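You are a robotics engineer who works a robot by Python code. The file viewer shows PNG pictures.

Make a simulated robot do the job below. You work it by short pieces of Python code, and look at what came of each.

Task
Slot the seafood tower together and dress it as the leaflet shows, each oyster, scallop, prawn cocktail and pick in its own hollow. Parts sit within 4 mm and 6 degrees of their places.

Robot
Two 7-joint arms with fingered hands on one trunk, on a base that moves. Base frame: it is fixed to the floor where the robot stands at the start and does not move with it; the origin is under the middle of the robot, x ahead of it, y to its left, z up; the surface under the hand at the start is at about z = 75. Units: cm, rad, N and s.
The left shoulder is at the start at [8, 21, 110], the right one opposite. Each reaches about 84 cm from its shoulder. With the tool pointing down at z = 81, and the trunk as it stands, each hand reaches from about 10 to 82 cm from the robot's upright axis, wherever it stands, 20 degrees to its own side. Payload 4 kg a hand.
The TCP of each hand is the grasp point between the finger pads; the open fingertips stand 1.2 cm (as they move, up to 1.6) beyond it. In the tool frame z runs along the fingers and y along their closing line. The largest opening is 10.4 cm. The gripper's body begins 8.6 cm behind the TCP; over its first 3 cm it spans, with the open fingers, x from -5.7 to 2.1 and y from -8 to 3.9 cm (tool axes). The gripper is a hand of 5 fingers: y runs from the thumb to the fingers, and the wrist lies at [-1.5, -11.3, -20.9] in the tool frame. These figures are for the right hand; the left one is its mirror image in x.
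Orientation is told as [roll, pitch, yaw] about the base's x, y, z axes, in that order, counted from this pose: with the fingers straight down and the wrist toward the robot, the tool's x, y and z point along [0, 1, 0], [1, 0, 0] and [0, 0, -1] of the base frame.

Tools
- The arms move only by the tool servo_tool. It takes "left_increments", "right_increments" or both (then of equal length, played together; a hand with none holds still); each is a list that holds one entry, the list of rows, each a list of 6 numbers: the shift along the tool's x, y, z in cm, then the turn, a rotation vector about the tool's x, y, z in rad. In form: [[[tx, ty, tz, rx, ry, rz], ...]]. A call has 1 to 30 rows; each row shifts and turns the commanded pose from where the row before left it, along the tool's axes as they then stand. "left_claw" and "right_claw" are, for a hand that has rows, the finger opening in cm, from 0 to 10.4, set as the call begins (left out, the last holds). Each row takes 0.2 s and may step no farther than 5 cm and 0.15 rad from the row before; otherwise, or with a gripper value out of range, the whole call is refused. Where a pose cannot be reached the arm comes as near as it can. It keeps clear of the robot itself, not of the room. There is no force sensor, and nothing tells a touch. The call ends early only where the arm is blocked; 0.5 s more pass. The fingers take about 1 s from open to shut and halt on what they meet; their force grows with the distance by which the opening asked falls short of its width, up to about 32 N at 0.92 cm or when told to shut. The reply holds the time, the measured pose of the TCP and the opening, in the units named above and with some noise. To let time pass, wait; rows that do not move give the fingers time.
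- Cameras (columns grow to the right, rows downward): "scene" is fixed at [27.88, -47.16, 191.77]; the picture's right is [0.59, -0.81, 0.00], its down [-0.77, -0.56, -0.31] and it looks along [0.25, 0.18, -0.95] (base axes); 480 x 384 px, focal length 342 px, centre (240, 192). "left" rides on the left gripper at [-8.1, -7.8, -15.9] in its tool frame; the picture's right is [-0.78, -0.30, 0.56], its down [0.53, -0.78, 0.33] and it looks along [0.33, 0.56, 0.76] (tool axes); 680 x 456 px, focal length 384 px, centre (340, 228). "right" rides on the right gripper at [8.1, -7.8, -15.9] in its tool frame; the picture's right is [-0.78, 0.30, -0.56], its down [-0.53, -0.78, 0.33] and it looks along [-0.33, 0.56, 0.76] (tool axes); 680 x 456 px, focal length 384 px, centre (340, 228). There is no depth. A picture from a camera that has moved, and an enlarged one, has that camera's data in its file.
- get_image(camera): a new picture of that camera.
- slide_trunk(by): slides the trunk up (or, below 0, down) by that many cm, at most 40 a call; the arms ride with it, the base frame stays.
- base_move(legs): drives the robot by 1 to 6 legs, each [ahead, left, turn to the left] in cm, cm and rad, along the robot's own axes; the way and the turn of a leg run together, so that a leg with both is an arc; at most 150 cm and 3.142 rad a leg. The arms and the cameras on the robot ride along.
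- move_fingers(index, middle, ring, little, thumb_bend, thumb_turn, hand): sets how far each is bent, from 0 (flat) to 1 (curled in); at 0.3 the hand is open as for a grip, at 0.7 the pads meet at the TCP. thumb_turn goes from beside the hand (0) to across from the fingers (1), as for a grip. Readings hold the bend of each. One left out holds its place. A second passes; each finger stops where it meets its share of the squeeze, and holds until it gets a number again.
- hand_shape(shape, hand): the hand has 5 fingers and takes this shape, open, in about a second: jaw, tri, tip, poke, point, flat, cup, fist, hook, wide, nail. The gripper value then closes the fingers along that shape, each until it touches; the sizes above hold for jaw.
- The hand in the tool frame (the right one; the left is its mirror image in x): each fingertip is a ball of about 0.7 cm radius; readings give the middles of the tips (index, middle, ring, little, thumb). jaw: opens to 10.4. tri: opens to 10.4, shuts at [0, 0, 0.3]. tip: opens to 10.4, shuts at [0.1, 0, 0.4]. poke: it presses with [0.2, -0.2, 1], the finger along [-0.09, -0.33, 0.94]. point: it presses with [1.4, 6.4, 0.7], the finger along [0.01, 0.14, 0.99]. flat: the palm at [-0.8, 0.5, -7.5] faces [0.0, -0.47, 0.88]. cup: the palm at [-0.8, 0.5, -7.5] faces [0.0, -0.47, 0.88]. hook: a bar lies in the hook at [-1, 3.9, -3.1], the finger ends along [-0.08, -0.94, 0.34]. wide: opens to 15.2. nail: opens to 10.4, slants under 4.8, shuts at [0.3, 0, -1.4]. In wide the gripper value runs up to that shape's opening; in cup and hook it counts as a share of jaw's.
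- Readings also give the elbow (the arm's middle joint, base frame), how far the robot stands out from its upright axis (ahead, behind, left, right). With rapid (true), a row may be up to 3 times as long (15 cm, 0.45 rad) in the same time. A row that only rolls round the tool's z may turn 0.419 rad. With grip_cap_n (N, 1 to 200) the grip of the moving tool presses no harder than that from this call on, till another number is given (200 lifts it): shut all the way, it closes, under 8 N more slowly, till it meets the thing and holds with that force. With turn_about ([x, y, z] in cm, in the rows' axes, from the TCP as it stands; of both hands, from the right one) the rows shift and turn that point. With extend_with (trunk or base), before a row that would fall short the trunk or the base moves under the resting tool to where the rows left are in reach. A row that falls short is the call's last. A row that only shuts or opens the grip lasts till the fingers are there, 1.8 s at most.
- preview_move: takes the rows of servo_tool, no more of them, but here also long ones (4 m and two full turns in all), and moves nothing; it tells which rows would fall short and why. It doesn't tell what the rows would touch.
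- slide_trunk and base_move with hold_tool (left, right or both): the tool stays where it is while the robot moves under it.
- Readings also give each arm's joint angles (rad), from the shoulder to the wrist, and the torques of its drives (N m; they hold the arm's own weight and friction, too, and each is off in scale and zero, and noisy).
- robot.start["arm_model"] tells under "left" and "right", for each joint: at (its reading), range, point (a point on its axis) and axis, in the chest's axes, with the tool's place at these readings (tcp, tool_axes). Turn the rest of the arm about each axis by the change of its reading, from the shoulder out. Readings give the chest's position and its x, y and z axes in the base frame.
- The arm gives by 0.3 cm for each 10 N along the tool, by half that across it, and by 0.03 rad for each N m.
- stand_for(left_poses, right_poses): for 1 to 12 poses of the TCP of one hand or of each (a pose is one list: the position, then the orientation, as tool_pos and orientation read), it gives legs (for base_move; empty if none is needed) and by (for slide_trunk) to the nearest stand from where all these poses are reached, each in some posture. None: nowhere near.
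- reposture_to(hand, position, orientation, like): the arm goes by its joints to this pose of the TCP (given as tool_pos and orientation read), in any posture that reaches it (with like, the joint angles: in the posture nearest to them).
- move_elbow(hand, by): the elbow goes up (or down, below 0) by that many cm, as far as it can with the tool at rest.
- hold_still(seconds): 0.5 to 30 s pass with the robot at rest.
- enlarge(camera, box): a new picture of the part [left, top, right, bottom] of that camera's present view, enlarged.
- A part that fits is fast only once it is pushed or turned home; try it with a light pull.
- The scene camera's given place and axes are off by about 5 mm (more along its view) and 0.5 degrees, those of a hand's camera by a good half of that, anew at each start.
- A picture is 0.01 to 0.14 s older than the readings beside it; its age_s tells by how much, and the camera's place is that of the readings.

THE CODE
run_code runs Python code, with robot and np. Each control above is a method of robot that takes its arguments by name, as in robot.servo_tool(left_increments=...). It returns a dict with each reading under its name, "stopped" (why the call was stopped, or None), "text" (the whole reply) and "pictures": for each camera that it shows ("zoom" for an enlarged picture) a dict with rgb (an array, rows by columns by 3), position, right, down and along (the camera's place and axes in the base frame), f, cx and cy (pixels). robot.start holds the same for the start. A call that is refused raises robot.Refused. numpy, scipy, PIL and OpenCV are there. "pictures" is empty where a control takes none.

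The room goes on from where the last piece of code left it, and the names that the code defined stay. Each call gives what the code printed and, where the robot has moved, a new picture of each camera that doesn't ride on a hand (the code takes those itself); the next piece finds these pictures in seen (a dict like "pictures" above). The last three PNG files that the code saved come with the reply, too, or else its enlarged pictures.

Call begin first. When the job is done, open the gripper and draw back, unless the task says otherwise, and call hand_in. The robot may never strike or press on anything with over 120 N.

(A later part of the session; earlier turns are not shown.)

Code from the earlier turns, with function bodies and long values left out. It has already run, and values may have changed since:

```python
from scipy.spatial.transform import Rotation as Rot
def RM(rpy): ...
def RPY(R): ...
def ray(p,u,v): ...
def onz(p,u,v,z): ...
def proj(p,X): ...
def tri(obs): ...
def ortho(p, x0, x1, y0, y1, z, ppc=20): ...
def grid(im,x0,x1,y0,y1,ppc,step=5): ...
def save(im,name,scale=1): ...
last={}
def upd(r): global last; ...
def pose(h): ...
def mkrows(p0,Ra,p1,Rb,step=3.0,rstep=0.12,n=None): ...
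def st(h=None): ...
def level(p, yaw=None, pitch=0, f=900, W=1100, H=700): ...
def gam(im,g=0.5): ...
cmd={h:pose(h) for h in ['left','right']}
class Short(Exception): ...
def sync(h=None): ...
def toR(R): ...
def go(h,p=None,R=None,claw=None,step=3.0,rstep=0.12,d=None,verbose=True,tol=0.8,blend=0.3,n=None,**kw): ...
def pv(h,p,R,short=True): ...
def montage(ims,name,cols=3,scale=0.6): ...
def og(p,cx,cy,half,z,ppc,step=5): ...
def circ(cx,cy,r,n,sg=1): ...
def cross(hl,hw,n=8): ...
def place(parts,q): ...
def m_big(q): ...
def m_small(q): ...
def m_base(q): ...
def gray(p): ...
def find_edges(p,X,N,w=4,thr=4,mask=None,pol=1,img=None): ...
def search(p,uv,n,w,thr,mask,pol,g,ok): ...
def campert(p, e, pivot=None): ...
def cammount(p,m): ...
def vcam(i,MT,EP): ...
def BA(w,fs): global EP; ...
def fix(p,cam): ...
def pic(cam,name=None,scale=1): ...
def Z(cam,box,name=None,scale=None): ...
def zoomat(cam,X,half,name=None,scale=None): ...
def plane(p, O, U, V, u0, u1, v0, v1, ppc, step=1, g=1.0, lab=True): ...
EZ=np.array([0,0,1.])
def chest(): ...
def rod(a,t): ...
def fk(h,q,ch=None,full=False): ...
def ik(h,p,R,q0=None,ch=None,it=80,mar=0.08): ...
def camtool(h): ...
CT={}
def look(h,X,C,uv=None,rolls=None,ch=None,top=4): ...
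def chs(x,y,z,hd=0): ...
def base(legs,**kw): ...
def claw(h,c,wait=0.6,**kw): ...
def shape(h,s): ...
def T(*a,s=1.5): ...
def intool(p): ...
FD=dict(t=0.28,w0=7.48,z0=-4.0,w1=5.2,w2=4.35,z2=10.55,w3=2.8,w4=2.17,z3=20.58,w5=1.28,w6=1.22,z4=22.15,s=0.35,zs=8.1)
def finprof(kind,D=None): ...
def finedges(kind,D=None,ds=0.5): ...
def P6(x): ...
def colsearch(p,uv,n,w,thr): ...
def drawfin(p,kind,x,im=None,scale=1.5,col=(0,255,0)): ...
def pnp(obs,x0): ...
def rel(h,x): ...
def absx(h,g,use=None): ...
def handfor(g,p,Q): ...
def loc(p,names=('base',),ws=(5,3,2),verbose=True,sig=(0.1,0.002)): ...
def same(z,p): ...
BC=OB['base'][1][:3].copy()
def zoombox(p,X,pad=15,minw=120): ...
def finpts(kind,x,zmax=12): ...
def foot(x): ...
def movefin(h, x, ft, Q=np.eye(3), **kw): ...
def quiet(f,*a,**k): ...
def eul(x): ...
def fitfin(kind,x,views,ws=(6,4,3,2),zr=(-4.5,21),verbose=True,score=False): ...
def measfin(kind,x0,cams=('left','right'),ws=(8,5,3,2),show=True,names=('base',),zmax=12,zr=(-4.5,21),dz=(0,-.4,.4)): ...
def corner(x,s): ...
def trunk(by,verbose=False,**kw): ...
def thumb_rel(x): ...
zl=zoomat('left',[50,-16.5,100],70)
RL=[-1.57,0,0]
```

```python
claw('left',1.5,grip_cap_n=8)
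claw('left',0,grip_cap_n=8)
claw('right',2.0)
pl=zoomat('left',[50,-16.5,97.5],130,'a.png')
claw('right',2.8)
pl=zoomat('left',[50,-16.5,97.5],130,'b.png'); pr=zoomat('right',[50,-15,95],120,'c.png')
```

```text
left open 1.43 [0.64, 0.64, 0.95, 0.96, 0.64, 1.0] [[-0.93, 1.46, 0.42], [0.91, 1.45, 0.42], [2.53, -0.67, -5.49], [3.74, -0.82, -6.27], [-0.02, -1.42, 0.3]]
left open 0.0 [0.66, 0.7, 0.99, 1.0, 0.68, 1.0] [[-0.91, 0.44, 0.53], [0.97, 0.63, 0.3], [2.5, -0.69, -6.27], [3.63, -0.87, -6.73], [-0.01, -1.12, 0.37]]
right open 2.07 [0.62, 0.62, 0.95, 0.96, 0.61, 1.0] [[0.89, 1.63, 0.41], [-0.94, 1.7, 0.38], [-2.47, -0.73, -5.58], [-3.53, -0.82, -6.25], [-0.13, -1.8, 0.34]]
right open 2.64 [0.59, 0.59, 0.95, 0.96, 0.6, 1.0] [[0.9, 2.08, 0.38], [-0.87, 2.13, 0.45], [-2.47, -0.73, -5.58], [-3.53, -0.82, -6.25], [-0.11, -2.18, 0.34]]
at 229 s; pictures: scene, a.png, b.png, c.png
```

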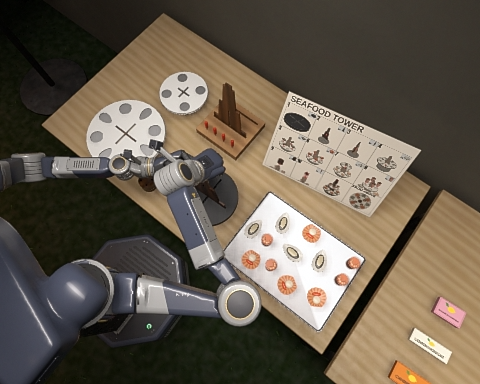

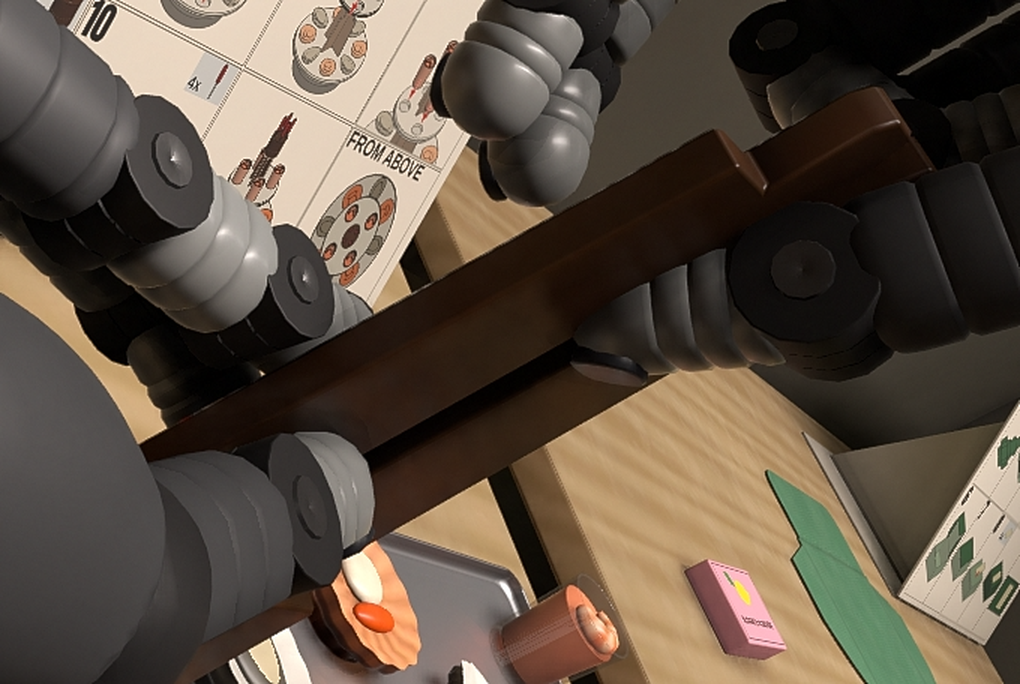

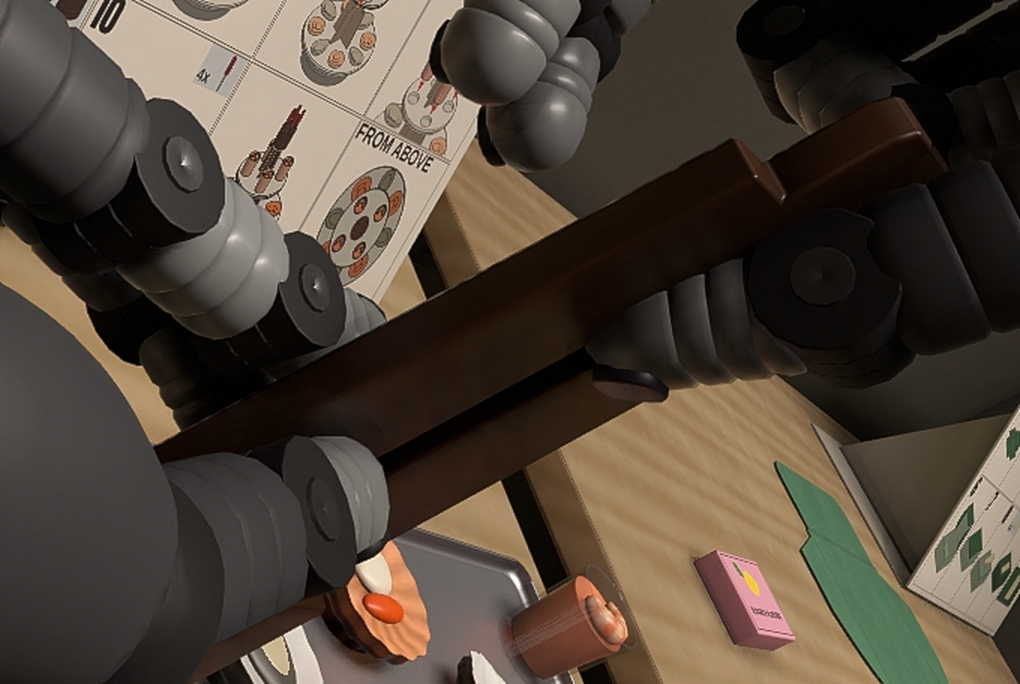

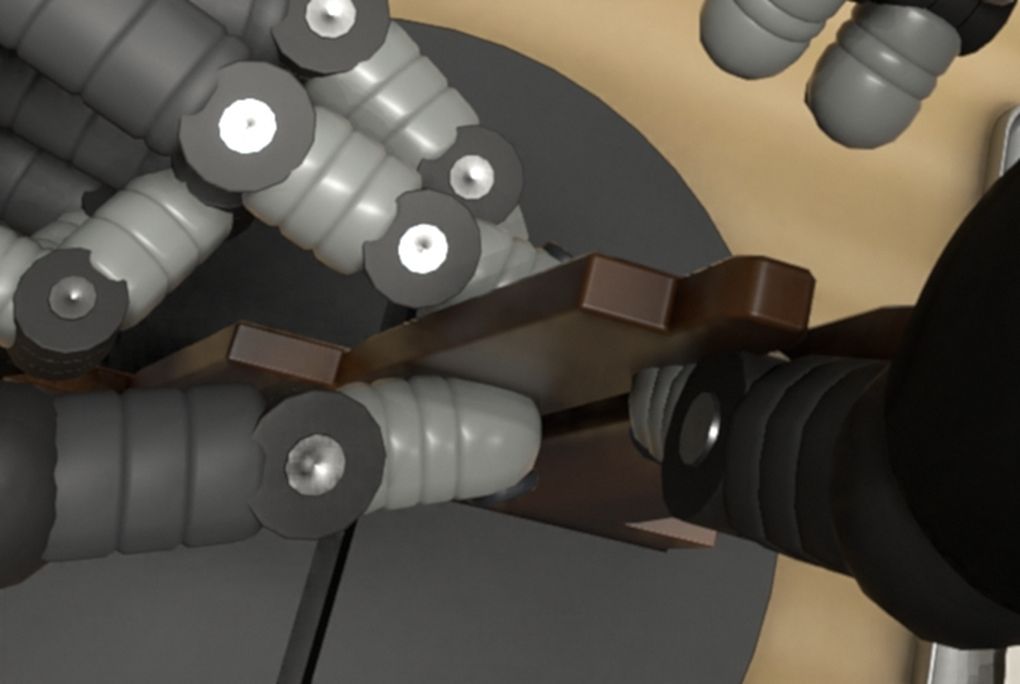

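```python
claw('right',3.8)
claw('right',5.0)
print(last['left_fingertips'])
pl=zoomat('left',[50,-16.5,97.5],130,'a.png'); pr=zoomat('right',[50,-15,95],120,'b.png')
```

```text
right open 3.77 [0.55, 0.55, 0.95, 0.96, 0.55, 1.0] [[0.93, 2.59, 0.35], [-0.91, 2.6, 0.37], [-2.47, -0.73, -5.58], [-3.53, -0.82, -6.25], [0.02, -2.69, 0.25]]
right open 4.78 [0.51, 0.51, 0.95, 0.96, 0.53, 1.0] [[0.95, 3.26, 0.42], [-0.81, 3.21, 0.38], [-2.47, -0.73, -5.58], [-3.53, -0.82, -6.25], [-0.01, -3.32, 0.31]]
[[-0.95, 0.35, 0.49], [0.91, 0.51, 0.4], [2.41, -0.37, -6.64], [3.63, -0.52, -7.07], [-0.01, -1.14, 0.32]]
at 232 s; pictures: scene, a.png, b.png
```

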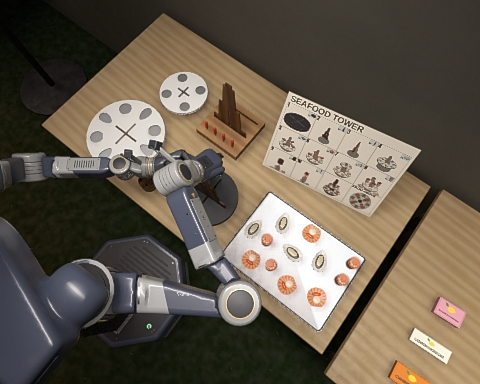

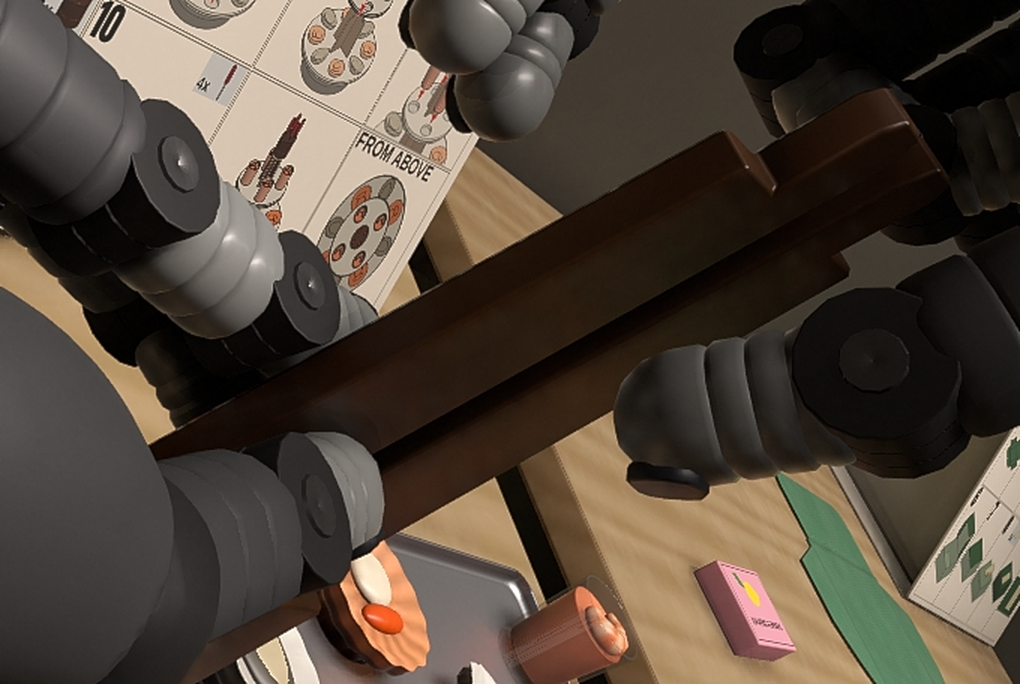

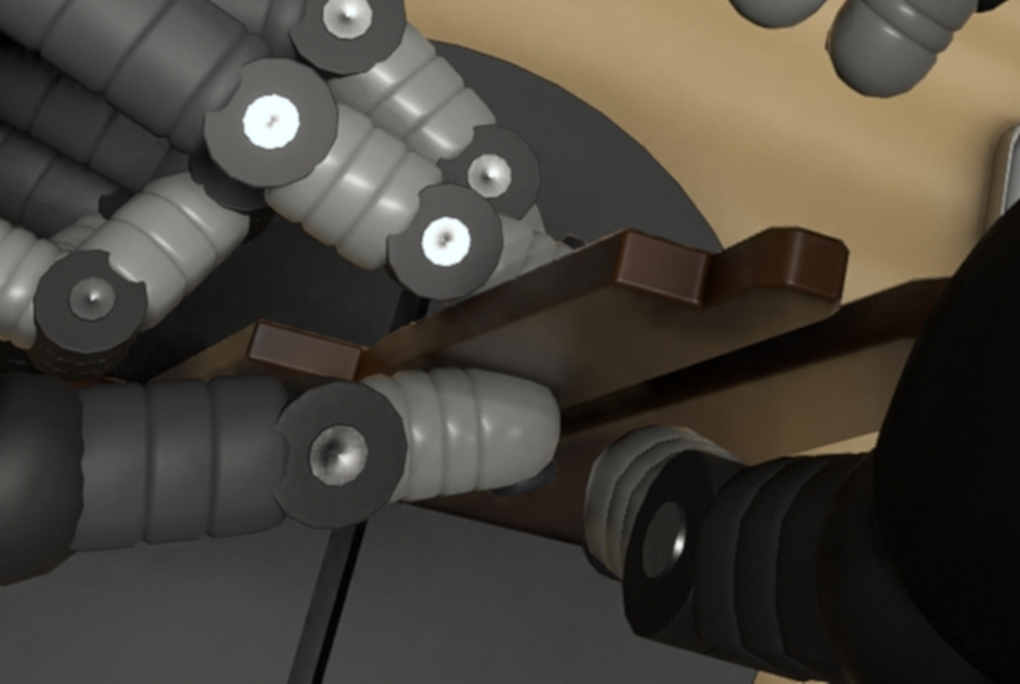

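```python
go('right',d=[0,0,9],step=1.5)
go('left',d=[0.35,0,-0.1],n=3)
claw('left',0.9); claw('left',3.5)
go('left',[50.3,-4,96],step=2)
go('left',[53,4,100],[0.22,-0.35,-1.42],claw=10.4)
xA,zs=measfin('A',np.r_[BC+[0,0,3.5],0,0,0],zr=(-3,22),ws=(12,8,5,3,2),zmax=25)
```

```text
right at [ 51.1  -16.38 108.43] err [0.07 0.32 0.12] rerr [-0.14  0.06  0.4 ] open 4.78
left at [ 50.48 -14.67  94.95] err [ 0.08 -0.02  0.09] rerr [-0.15 -0.02 -0.11] open 0.0
left open 1.01 [0.66, 0.66, 0.95, 0.96, 0.66, 1.0] [[-0.94, 1.18, 0.41], [0.77, 1.1, 0.4], [2.46, -0.73, -5.5], [3.56, -0.83, -6.16], [-0.07, -1.29, 0.34]]
left open 3.46 [0.56, 0.57, 0.95, 0.96, 0.56, 1.0] [[-0.89, 2.47, 0.42], [0.77, 2.4, 0.35], [2.46, -0.73, -5.5], [3.56, -0.83, -6.16], [-0.02, -2.53, 0.26]]
left at [50.33 -3.72 95.99] err [ 0.03  0.28 -0.01] rerr [0.07 0.1  0.17] open 3.46
left at [52.99  3.99 99.96] err [-0.01 -0.01 -0.04] rerr [-0.09  0.2   0.09] open 9.77
foot-base [-0.03  0.22 -1.77] rot [ 2.53  2.69 -0.02] score 208
at 245 s; pictures: scene, a.png, b.png
```

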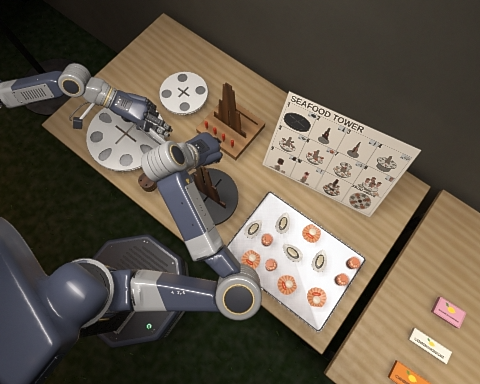

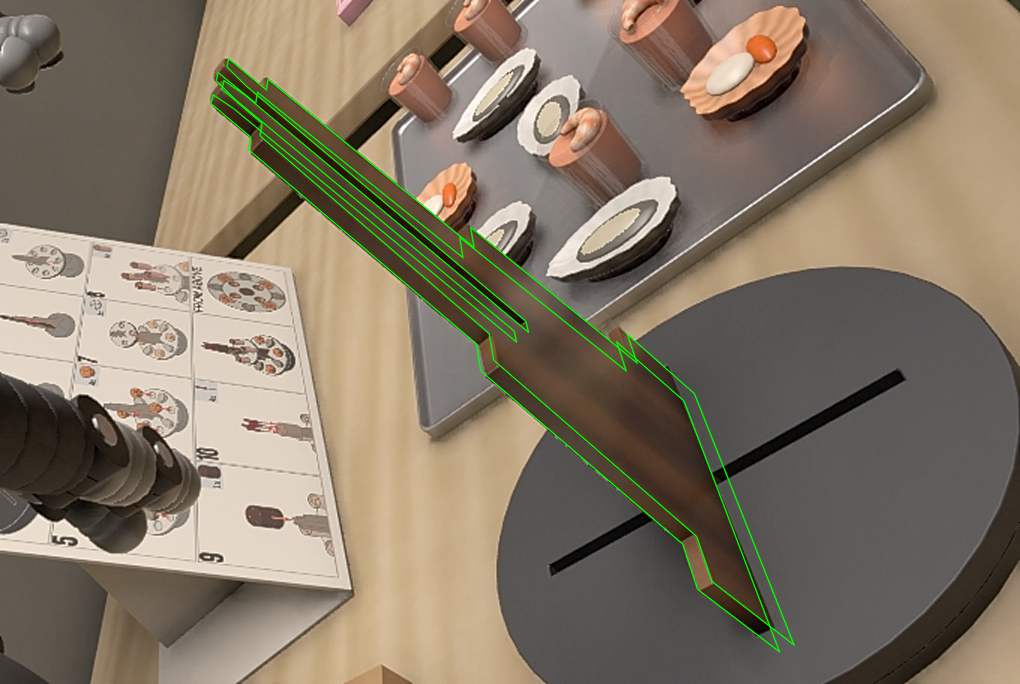

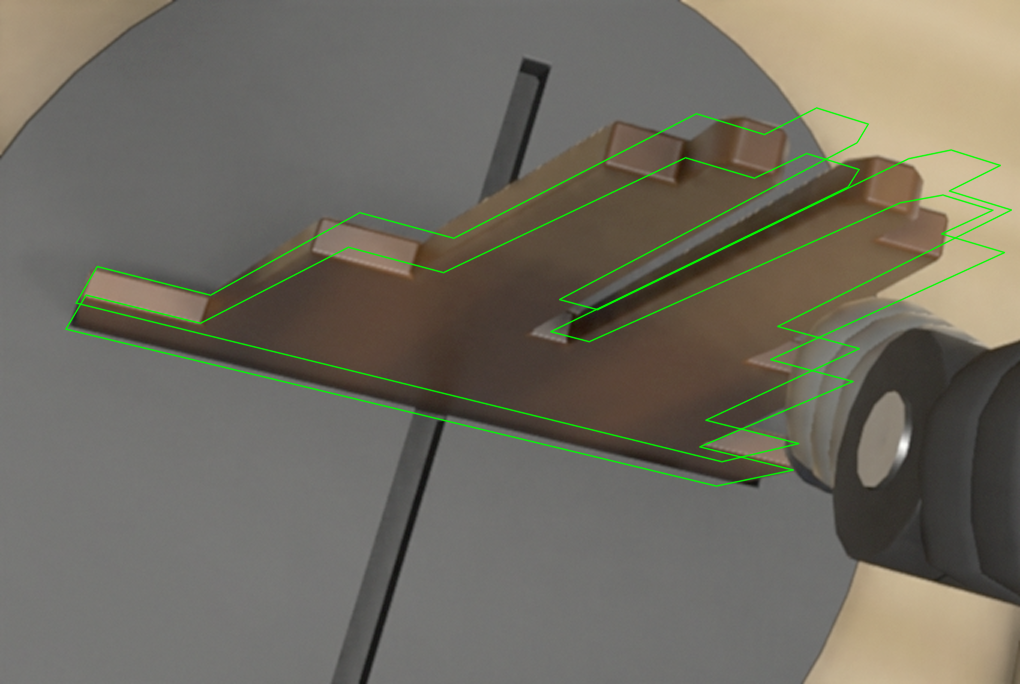

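```python
def standing(tilt,yaw=0):
    Q=rod(EZ,yaw)@rod(np.array([0,1.,0]),np.radians(tilt)); return np.r_[BC+[0,0,-1.5]-Q@[0,0,FD['z0']],Rot.from_matrix(Q).as_rotvec()]
rs=[fitfin('A',standing(t),zs,ws=(6,4,3,2),zr=(-3,22),score=True) for t in (-2,-1,0,1,2,3,4)]
xA=max(rs,key=lambda t:t[1])[0]; print(foot(xA)-BC,eul(xA))
save(drawfin(zs[1],'A',xA),'b.png')
```

```text
fin [ 49.74 -15.56  80.98] rot deg [ 1.41 -1.58  0.08] [83, 71] score 154
fin [ 50.23 -16.39  81.15] rot deg [ 0.37 -1.52 -0.11] [112, 99] score 186
fin [ 50.31 -16.35  80.84] rot deg [-0.71 -0.82 -0.08] [117, 125] score 163
fin [ 50.3  -16.46  80.89] rot deg [ 0.14  1.87 -0.04] [176, 167] score 333
fin [ 50.3  -16.46  80.89] rot deg [ 0.13  1.86 -0.03] [176, 169] score 339
fin [ 50.3  -16.46  80.89] rot deg [ 0.12  1.86 -0.03] [176, 166] score 341
fin [ 50.27 -16.48  81.02] rot deg [2.58 5.5  0.63] [99, 84] score 165
[ 0.03  0.05 -1.54] [ 0.12  1.86 -0.03]
at 245 s; pictures: b.png
```

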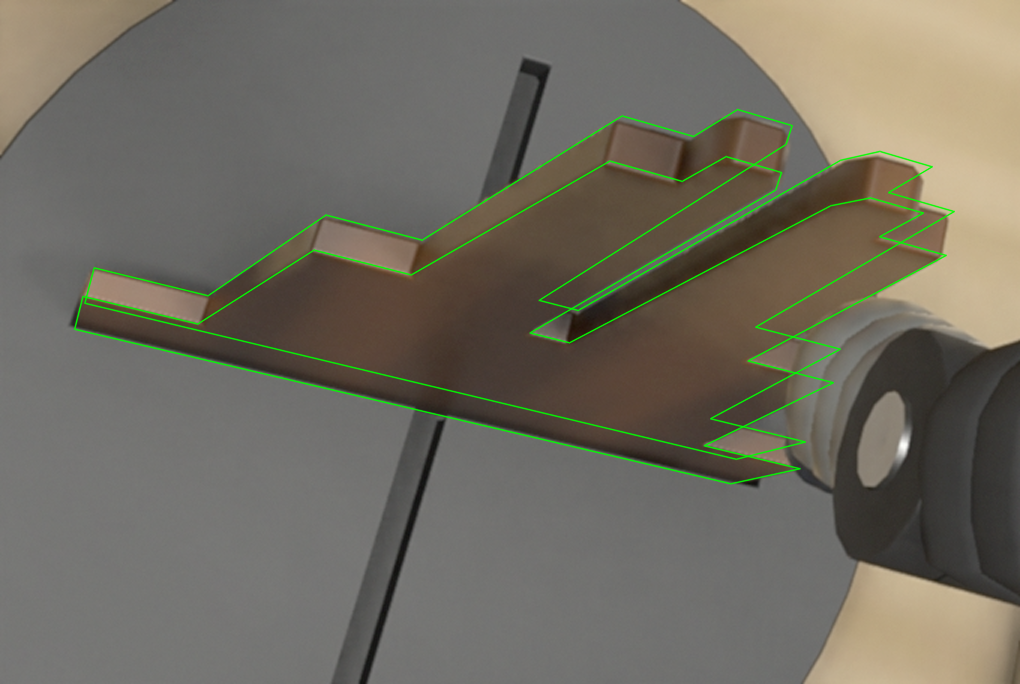

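```python
FD['t']=0.26; FD['z4']=22.1
go('right',d=[0,0,4])
if pv('right',[76.4,-6.6,112],[0,0,-0.044]): go('right',[76.4,-6.6,112],[0,0,-0.044],claw=3)
o=look('left',[76.4,-6.6,94],[52,20,108],uv=(480,170),top=2)
p,R,q=o[0]
if pv('left',p,R): go('left',p,R)
xB0=np.array([76.35,-6.62,80.8,0,0,-0.044])
zs=[]
for c in ('left','right'):
    p=pic(c); zs.append(same(Z(c,zoombox(p,finpts('B',xB0,25))),p))
def tilted(x,t):
    f=foot(x);Q=P6(x)[1]@rod(np.array([0,1.,0]),np.radians(t)); return np.r_[f-Q@[0,0,FD['z0']],Rot.from_matrix(Q).as_rotvec()]
rs=[fitfin('B',tilted(xB0,t),zs,ws=(8,6,4,3,2),zr=(-2,22),score=True) for t in (-2,-1,0,1,2)]
xB=max(rs,key=lambda t:t[1])[0]
save(drawfin(zs[0],'B',xB),'a.png');save(drawfin(zs[1],'B',xB),'b.png');st()
```

```text
right at [ 51.03 -16.31 112.31] err [-0.02  0.29 -0.03] rerr [-0.1   0.04  0.17] open 4.78
right at [ 76.53  -6.43 111.85] err [ 0.13  0.17 -0.15] rerr [-0.05  0.12  0.06] open 2.85
0.6 tcp [ 68.39   9.87 108.25] rpy [ 1.04 -0.17 -1.7 ] q [ 0.73  1.2  -1.1   1.45  1.6  -0.77 -1.58] elb [ 30.43  40.92 105.85] wr [ 52.97  25.19 118.04]
0.6 tcp [ 69.59  13.01 104.37] rpy [ 0.58 -0.53 -1.32] q [ 0.74  1.12 -1.05  1.33  1.66 -0.77 -1.19] elb [ 29.38  40.43 103.6 ] wr [ 54.91  28.85 114.48]
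left at [ 68.72   9.66 108.41] err [ 0.33 -0.21  0.16] rerr [-0.11  0.18 -0.  ] open 9.77
fin [75.94 -6.61 80.83] rot deg [-1.23  0.07 -1.87] [162, 95] score 233
fin [75.9  -6.57 80.56] rot deg [ 0.31  1.63 -2.41] [147, 118] score 298
fin [76.43 -7.13 80.65] rot deg [-1.27 -0.01 -2.86] [166, 102] score 286
fin [76.45 -6.67 80.53] rot deg [ 0.07  1.52 -2.74] [37, 174] score 252
fin [76.45 -6.67 80.53] rot deg [ 0.07  1.52 -2.74] [37, 174] score 252
left pos [68.72, 9.66, 108.41] rpy [1.039, -0.17, -1.702] open 9.77 q [0.771, 1.283, -1.215, 1.461, 1.714, -0.677, -1.587] elb [30.05, 42.19, 108.65]
right pos [76.52, -6.46, 111.85] rpy [-0.002, 0.002, -0.045] open 2.86 q [-0.007, 1.789, -1.326, 0.475, 1.131, -1.312, 0.527] elb [40.71, -22.66, 123.95]
at 257 s; pictures: scene, a.png, b.png
```

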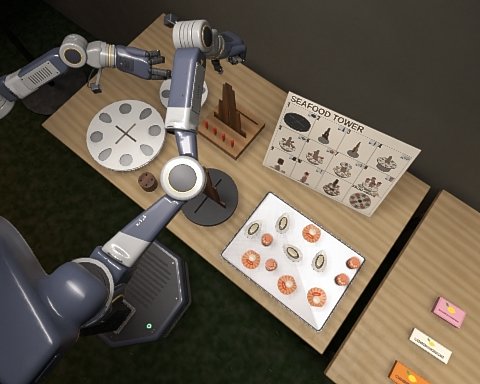

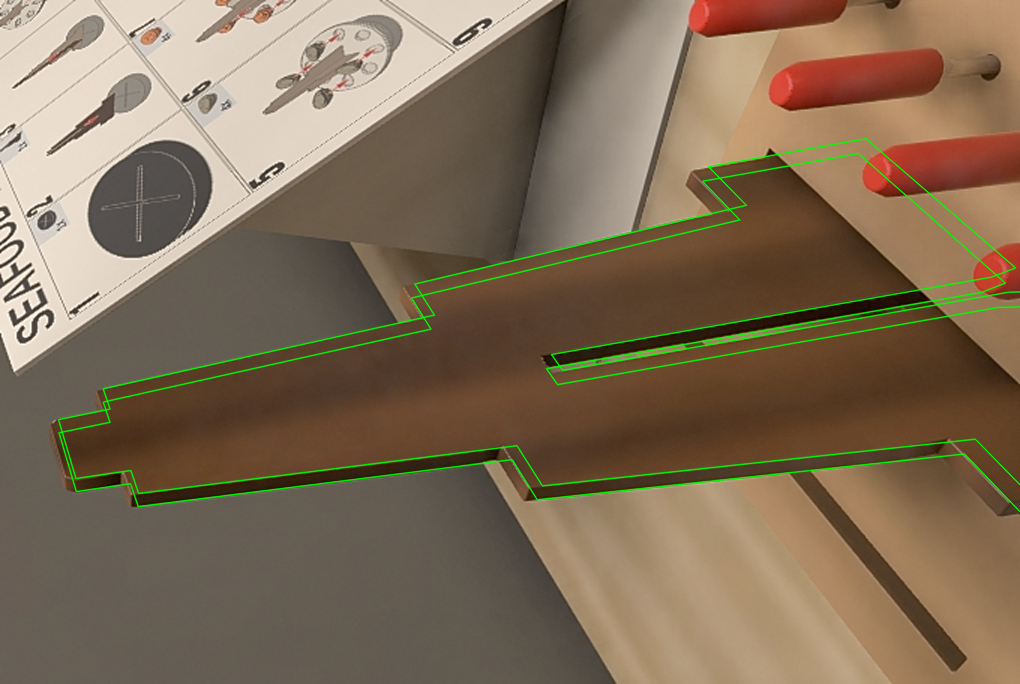

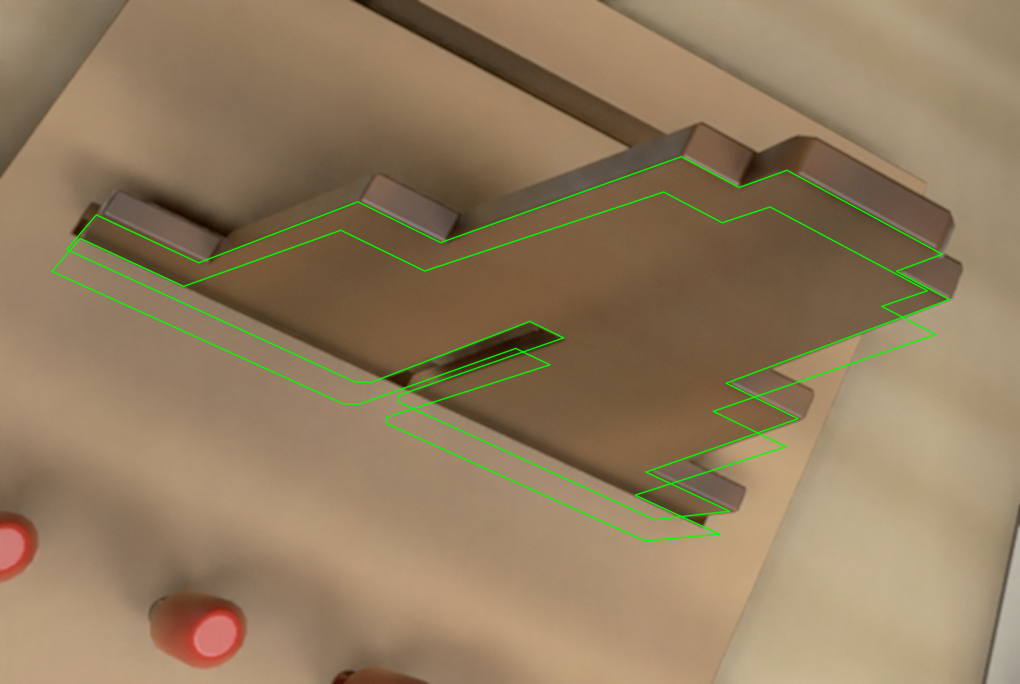

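```python
t=FD['t']
xB=pnp([(zs[1],[t,2.18,20.58],703,122),(zs[1],[-t,2.18,20.58],683,155),(zs[1],[t,4.36,10.55],376,173),(zs[1],[-t,4.36,10.55],360,201),(zs[1],[t,7.47,0],120,190),(zs[1],[-t,-7.47,0],737,512),(zs[1],[-t,-2.18,20.58],950,299),
 (zs[0],[t,2.18,20.58],132,506),(zs[0],[t,4.36,10.55],527,501),(zs[0],[t,7.47,0],1002,516),(zs[0],[-t,-7.47,0],692,169),(zs[0],[-t,-4.36,10.55],404,286)],xB0)
xB=fitfin('B',xB,zs,ws=(4,3,2),zr=(-2,22))
save(drawfin(zs[0],'B',xB),'a.png');save(drawfin(zs[1],'B',xB),'b.png')
t_,Q=P6(xB); print(t_+Q@[0,0,19.8])
```

```text
[76.35 -6.78 80.69 -0.    0.03 -0.05] 2.360079678930073
fin [76.45 -6.67 80.53] rot deg [ 0.07  1.52 -2.74] [37, 174] score 253
[ 76.98  -6.72 100.32]
at 257 s; pictures: a.png, b.png
```

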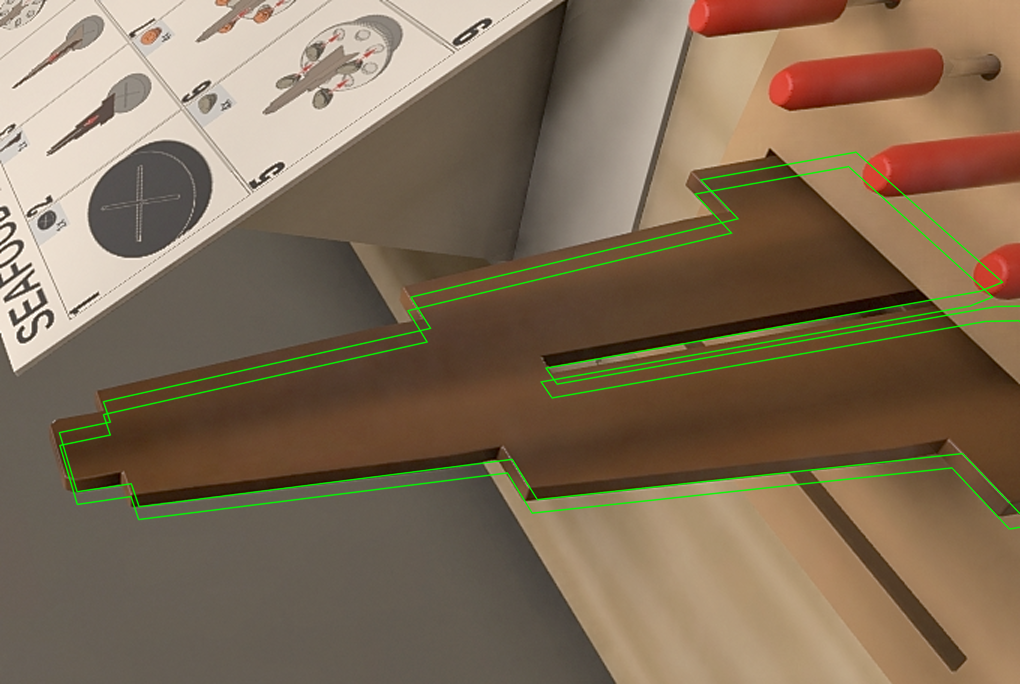

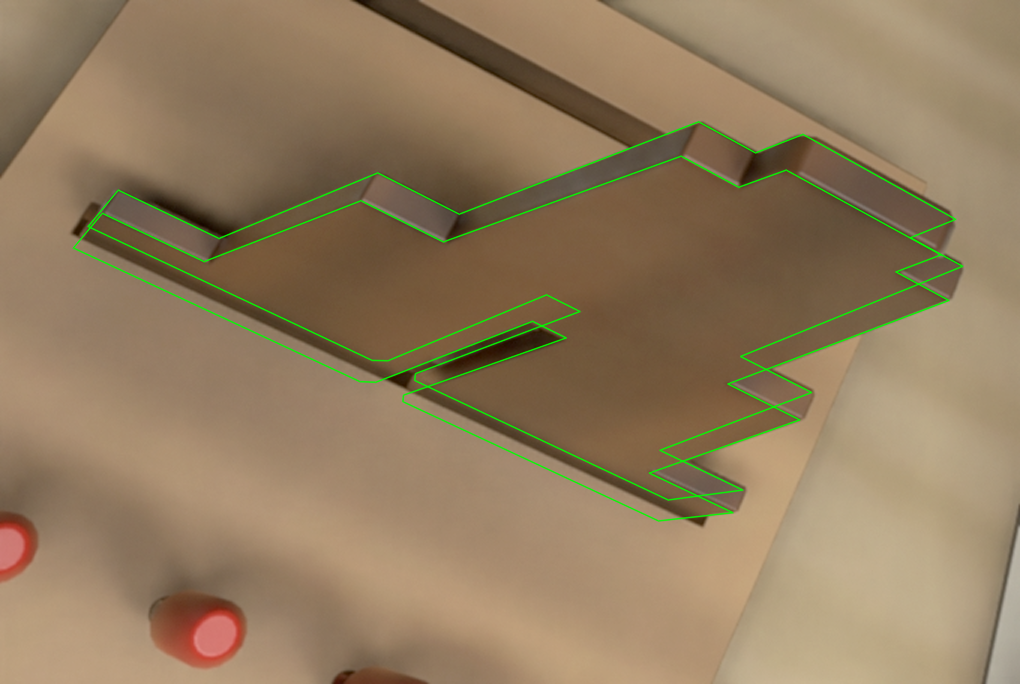

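```python
go('right',[76.97,-6.75,106],[0,0.026,-0.046],claw=3,step=2)
go('right',[76.97,-6.75,100.5],step=1.2)
upd(robot.hold_still(seconds=0.5))
zr=zoomat('right',[76.5,-6.7,98],150)
x=fitfin('B',xB,[zr],ws=(14,10,6,4,2),zr=(-2,22))
print(zr['position']); save(drawfin(zr,'B',x),'b.png')
zt=intool(zr); t_,Q=P6(x); X=t_+Q@[0,0,19.8]
C=np.stack([zr['right'],zr['down'],zr['along']]); Xt=CT['right'][0]+CT['right'][1:].T@(C@(X-zr['position'])); print('grip point in tool',Xt)
```

```text
right at [ 77.17  -6.79 106.07] err [ 0.2  -0.04  0.07] rerr [-0.06 -0.11  0.  ] open 2.86
right at [ 77.    -6.75 100.5 ] err [0.03 0.   0.  ] rerr [-0.04 -0.08  0.  ] open 2.86
fin [75.74 -6.36 81.63] rot deg [0.07 2.59 2.44] [110] score 66
[ 70.28   1.63 116.17]
grip point in tool [ 0.34 -0.42 -0.97]
at 263 s; pictures: scene, b.png
```

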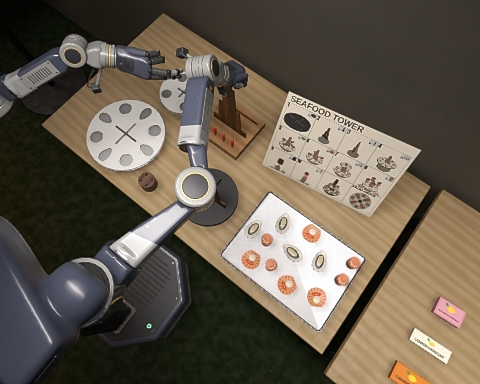

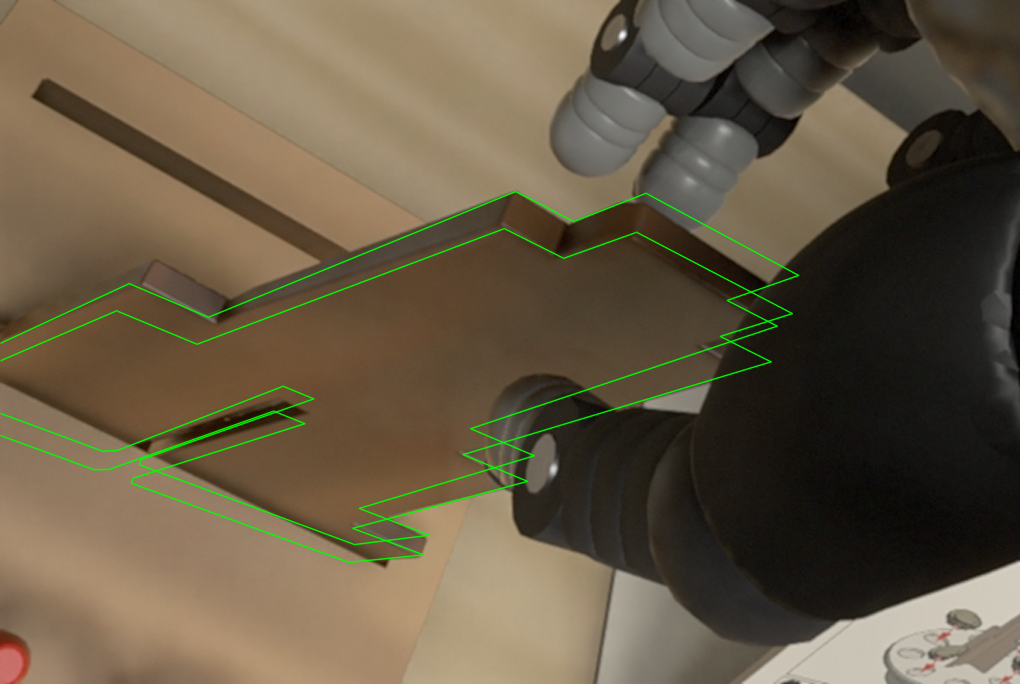

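```python
a=[onz(zt,u/1.5,v/1.5,-0.8) for u,v in [(499,223),(516,193),(553,253),(569,224)]]; print(a)
off=np.array([a[0][0]/2+a[1][0]/2-2.17,(a[0][1]+a[1][1])/2,0]); print(off)
if np.linalg.norm(off)<0.5:
    go('right',d=cmd['right'][1]@off,n=2)
    claw('right',1.3,grip_cap_n=12); claw('right',0,grip_cap_n=12)
    go('right',d=[0.03,0,1.0],step=0.5)
    zr=zoomat('right',[76.5,-6.7,99],150,'b.png'); print(last['right_fingertips'])
```

```text
[array([ 2.2 , -0.36, -0.8 ]), array([ 2.14,  0.14, -0.8 ]), array([ 1.32, -0.32, -0.8 ]), array([ 1.25,  0.17, -0.8 ])]
[ 0.   -0.11  0.  ]
right at [ 76.97  -6.62 100.46] err [ 0.1   0.12 -0.04] rerr [-0.03 -0.05  0.  ] open 2.86
right open 1.23 [0.65, 0.65, 0.95, 0.96, 0.65, 1.0] [[0.89, 1.33, 0.4], [-0.88, 1.42, 0.34], [-2.51, -0.67, -5.63], [-3.64, -0.79, -6.15], [0.05, -1.39, 0.32]]
right open 0.18 [0.69, 0.7, 1.0, 1.0, 0.69, 1.0] [[0.96, 0.67, 0.42], [-0.85, 0.81, 0.3], [-2.48, -0.63, -6.42], [-3.59, -0.71, -6.96], [0.0, -0.74, 0.33]]
right at [ 76.78  -6.62 101.49] err [-0.12  0.12 -0.01] rerr [-0.03 -0.05  0.  ] open 0.18
[[0.96, 0.67, 0.42], [-0.83, 0.76, 0.45], [-2.53, -0.55, -6.55], [-3.8, -0.58, -7.05], [0.0, -0.74, 0.33]]
at 272 s; pictures: scene, b.png
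```

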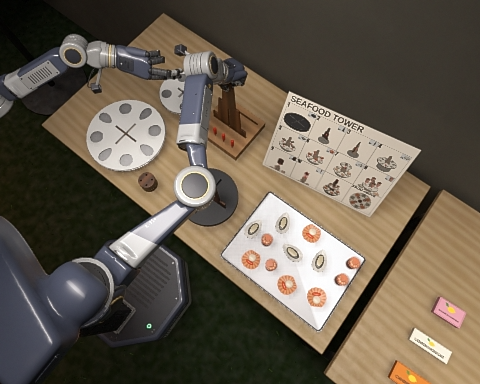

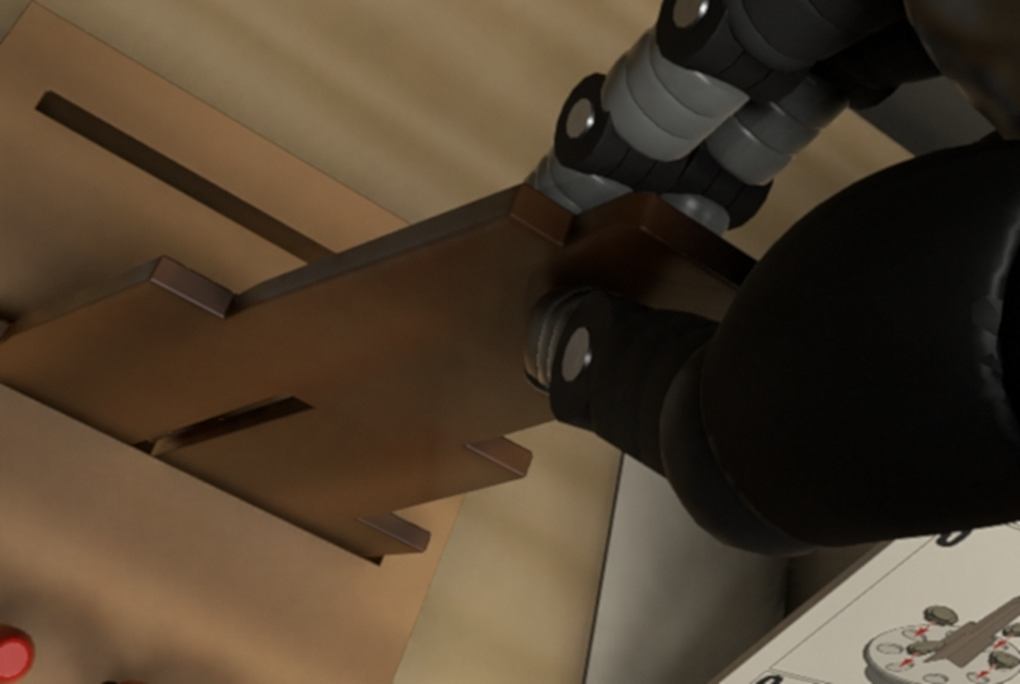

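```python
gB=rel('right',xB+[0,0,1.1,0,0,0])
trunk(1.5); trunk(2.5); trunk(6)
upd(robot.hold_still(seconds=0.5)); print(last['right_fingertips'],last['chest position'],last['trunk travel left (down, up)'])
zr=zoomat('right',[76.5,-6.7,109],150,'b.png'); pic('left','a.png',1.5);
```

```text
[[1.01, 0.7, 0.4], [-0.79, 0.87, 0.28], [-2.53, -0.41, -6.55], [-3.66, -0.53, -7.01], [-0.05, -0.95, 0.29]] [3.44, 0.03, 127.87] [-65.3, 18.7]
at 279 s; pictures: scene, b.png, a.png
```

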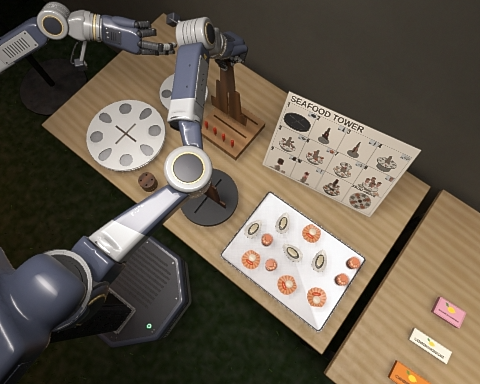

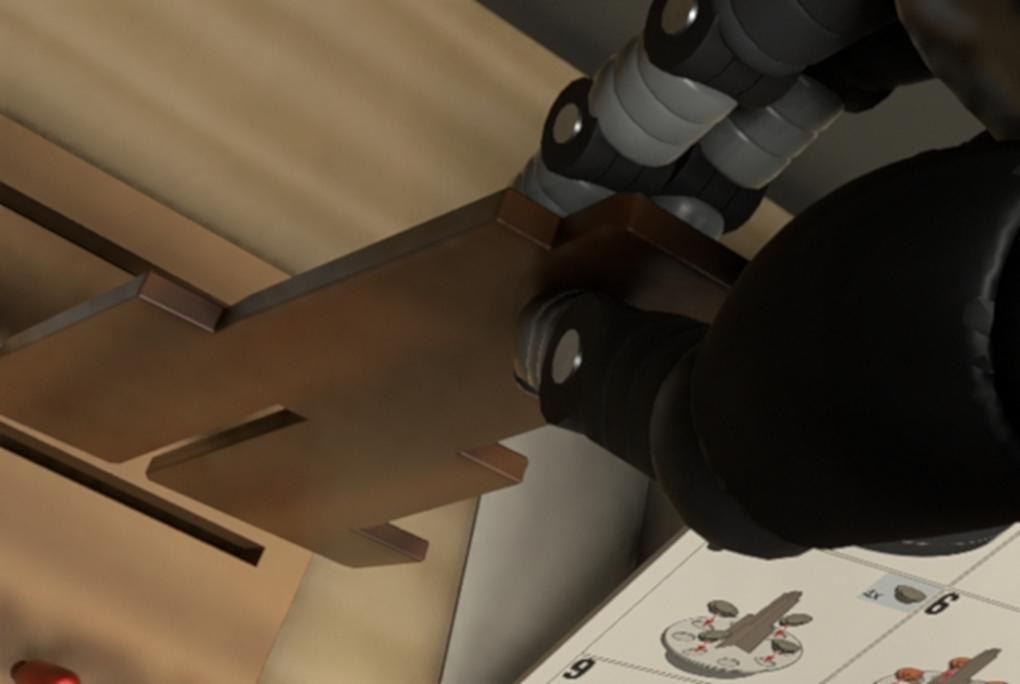

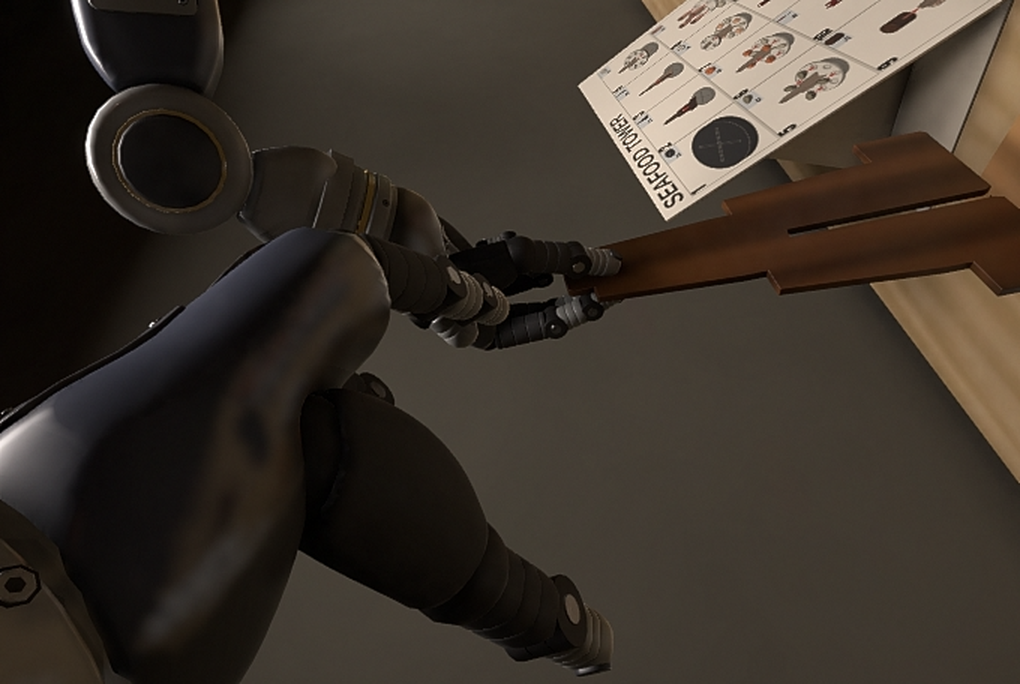

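```python
go('left',[58,18,112],[0.4,-0.3,-1.4])
trunk(15)
go('right',d=[0,0,5.5],step=1.5)
pB,RB=handfor(gB,[51,-16.45,107.2+4.98],rod(EZ,np.pi/2)); print(pB,RPY(RB))
if pv('right',pB,RB): go('right',pB,RB,step=1.2,rstep=0.06)
st()
o=look('left',[51,-16.5,103],[36,12,122],uv=(480,150),top=4)
```

```text
left at [ 58.11  18.28 112.17] err [0.11 0.28 0.17] rerr [-0.28 -0.05  0.17] open 9.77
right at [ 76.83  -6.73 131.86] err [-0.07  0.01 -0.14] rerr [-0.03  0.    0.06] open 0.12
[ 50.91 -16.65 132.04] [-0.   -0.    1.57]
right at [ 50.76 -16.4  131.95] err [-0.15  0.25 -0.09] rerr [ 0.08  0.25 -0.03] open 0.04
left pos [58.14, 18.19, 127.19] rpy [0.403, -0.302, -1.4] open 9.77 q [1.084, 1.323, -1.307, 1.588, 1.918, -0.984, -1.148] elb [22.71, 47.62, 134.72]
right pos [50.76, -16.4, 131.95] rpy [0.002, -0.004, 1.572] open 0.04 q [0.768, 1.431, -1.0, 1.426, 1.866, -1.705, -0.836] elb [31.04, -42.49, 137.52]
0.67 tcp [ 51.27   2.02 115.77] rpy [ 0.54 -0.34 -1.54] q [ 0.97  0.93 -1.63  1.86  1.24 -0.62 -0.91] elb [ 23.22  42.18 124.68] wr [ 41.19  18.59 129.64]
0.67 tcp [ 51.03   0.91 117.24] rpy [ 0.7  -0.25 -1.69] q [ 0.93  0.97 -1.62  1.89  1.2  -0.62 -1.01] elb [ 24.33  42.18 125.48] wr [ 40.54  17.43 130.87]
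0.67 tcp [ 51.16   3.   114.21] rpy [ 0.37 -0.4  -1.37] q [ 1.01  0.9  -1.64  1.82  1.27 -0.62 -0.81] elb [ 21.97  42.11 123.82] wr [ 41.52  19.7  128.24]
0.67 tcp [ 50.47  -0.26 118.56] rpy [ 0.84 -0.15 -1.81] q [ 0.9   1.   -1.62  1.94  1.14 -0.62 -1.1 ] elb [ 25.33  42.12 126.22] wr [ 39.6   16.26 131.88]
at 294 s; pictures: scene
```

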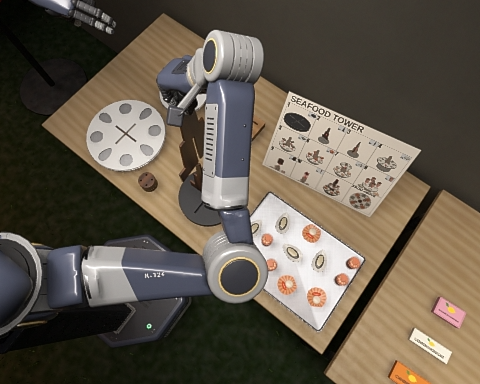

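```python
p,R,q=o[0]
if pv('left',p,R): go('left',p,R)
upd(robot.hold_still(seconds=1))
xB=absx('right',gB)
pl=pic('left');pr=pic('right')
save(drawfin(pl,'A',xA,drawfin(pl,'B',xB),col=(255,255,0)),'a.png');save(drawfin(pr,'A',xA,drawfin(pr,'B',xB),col=(255,255,0)),'b.png')
```

```text
left at [ 51.56   2.26 115.79] err [0.29 0.24 0.02] rerr [ 0.28  0.02 -0.23] open 9.77
at 301 s; pictures: scene, a.png, b.png
```

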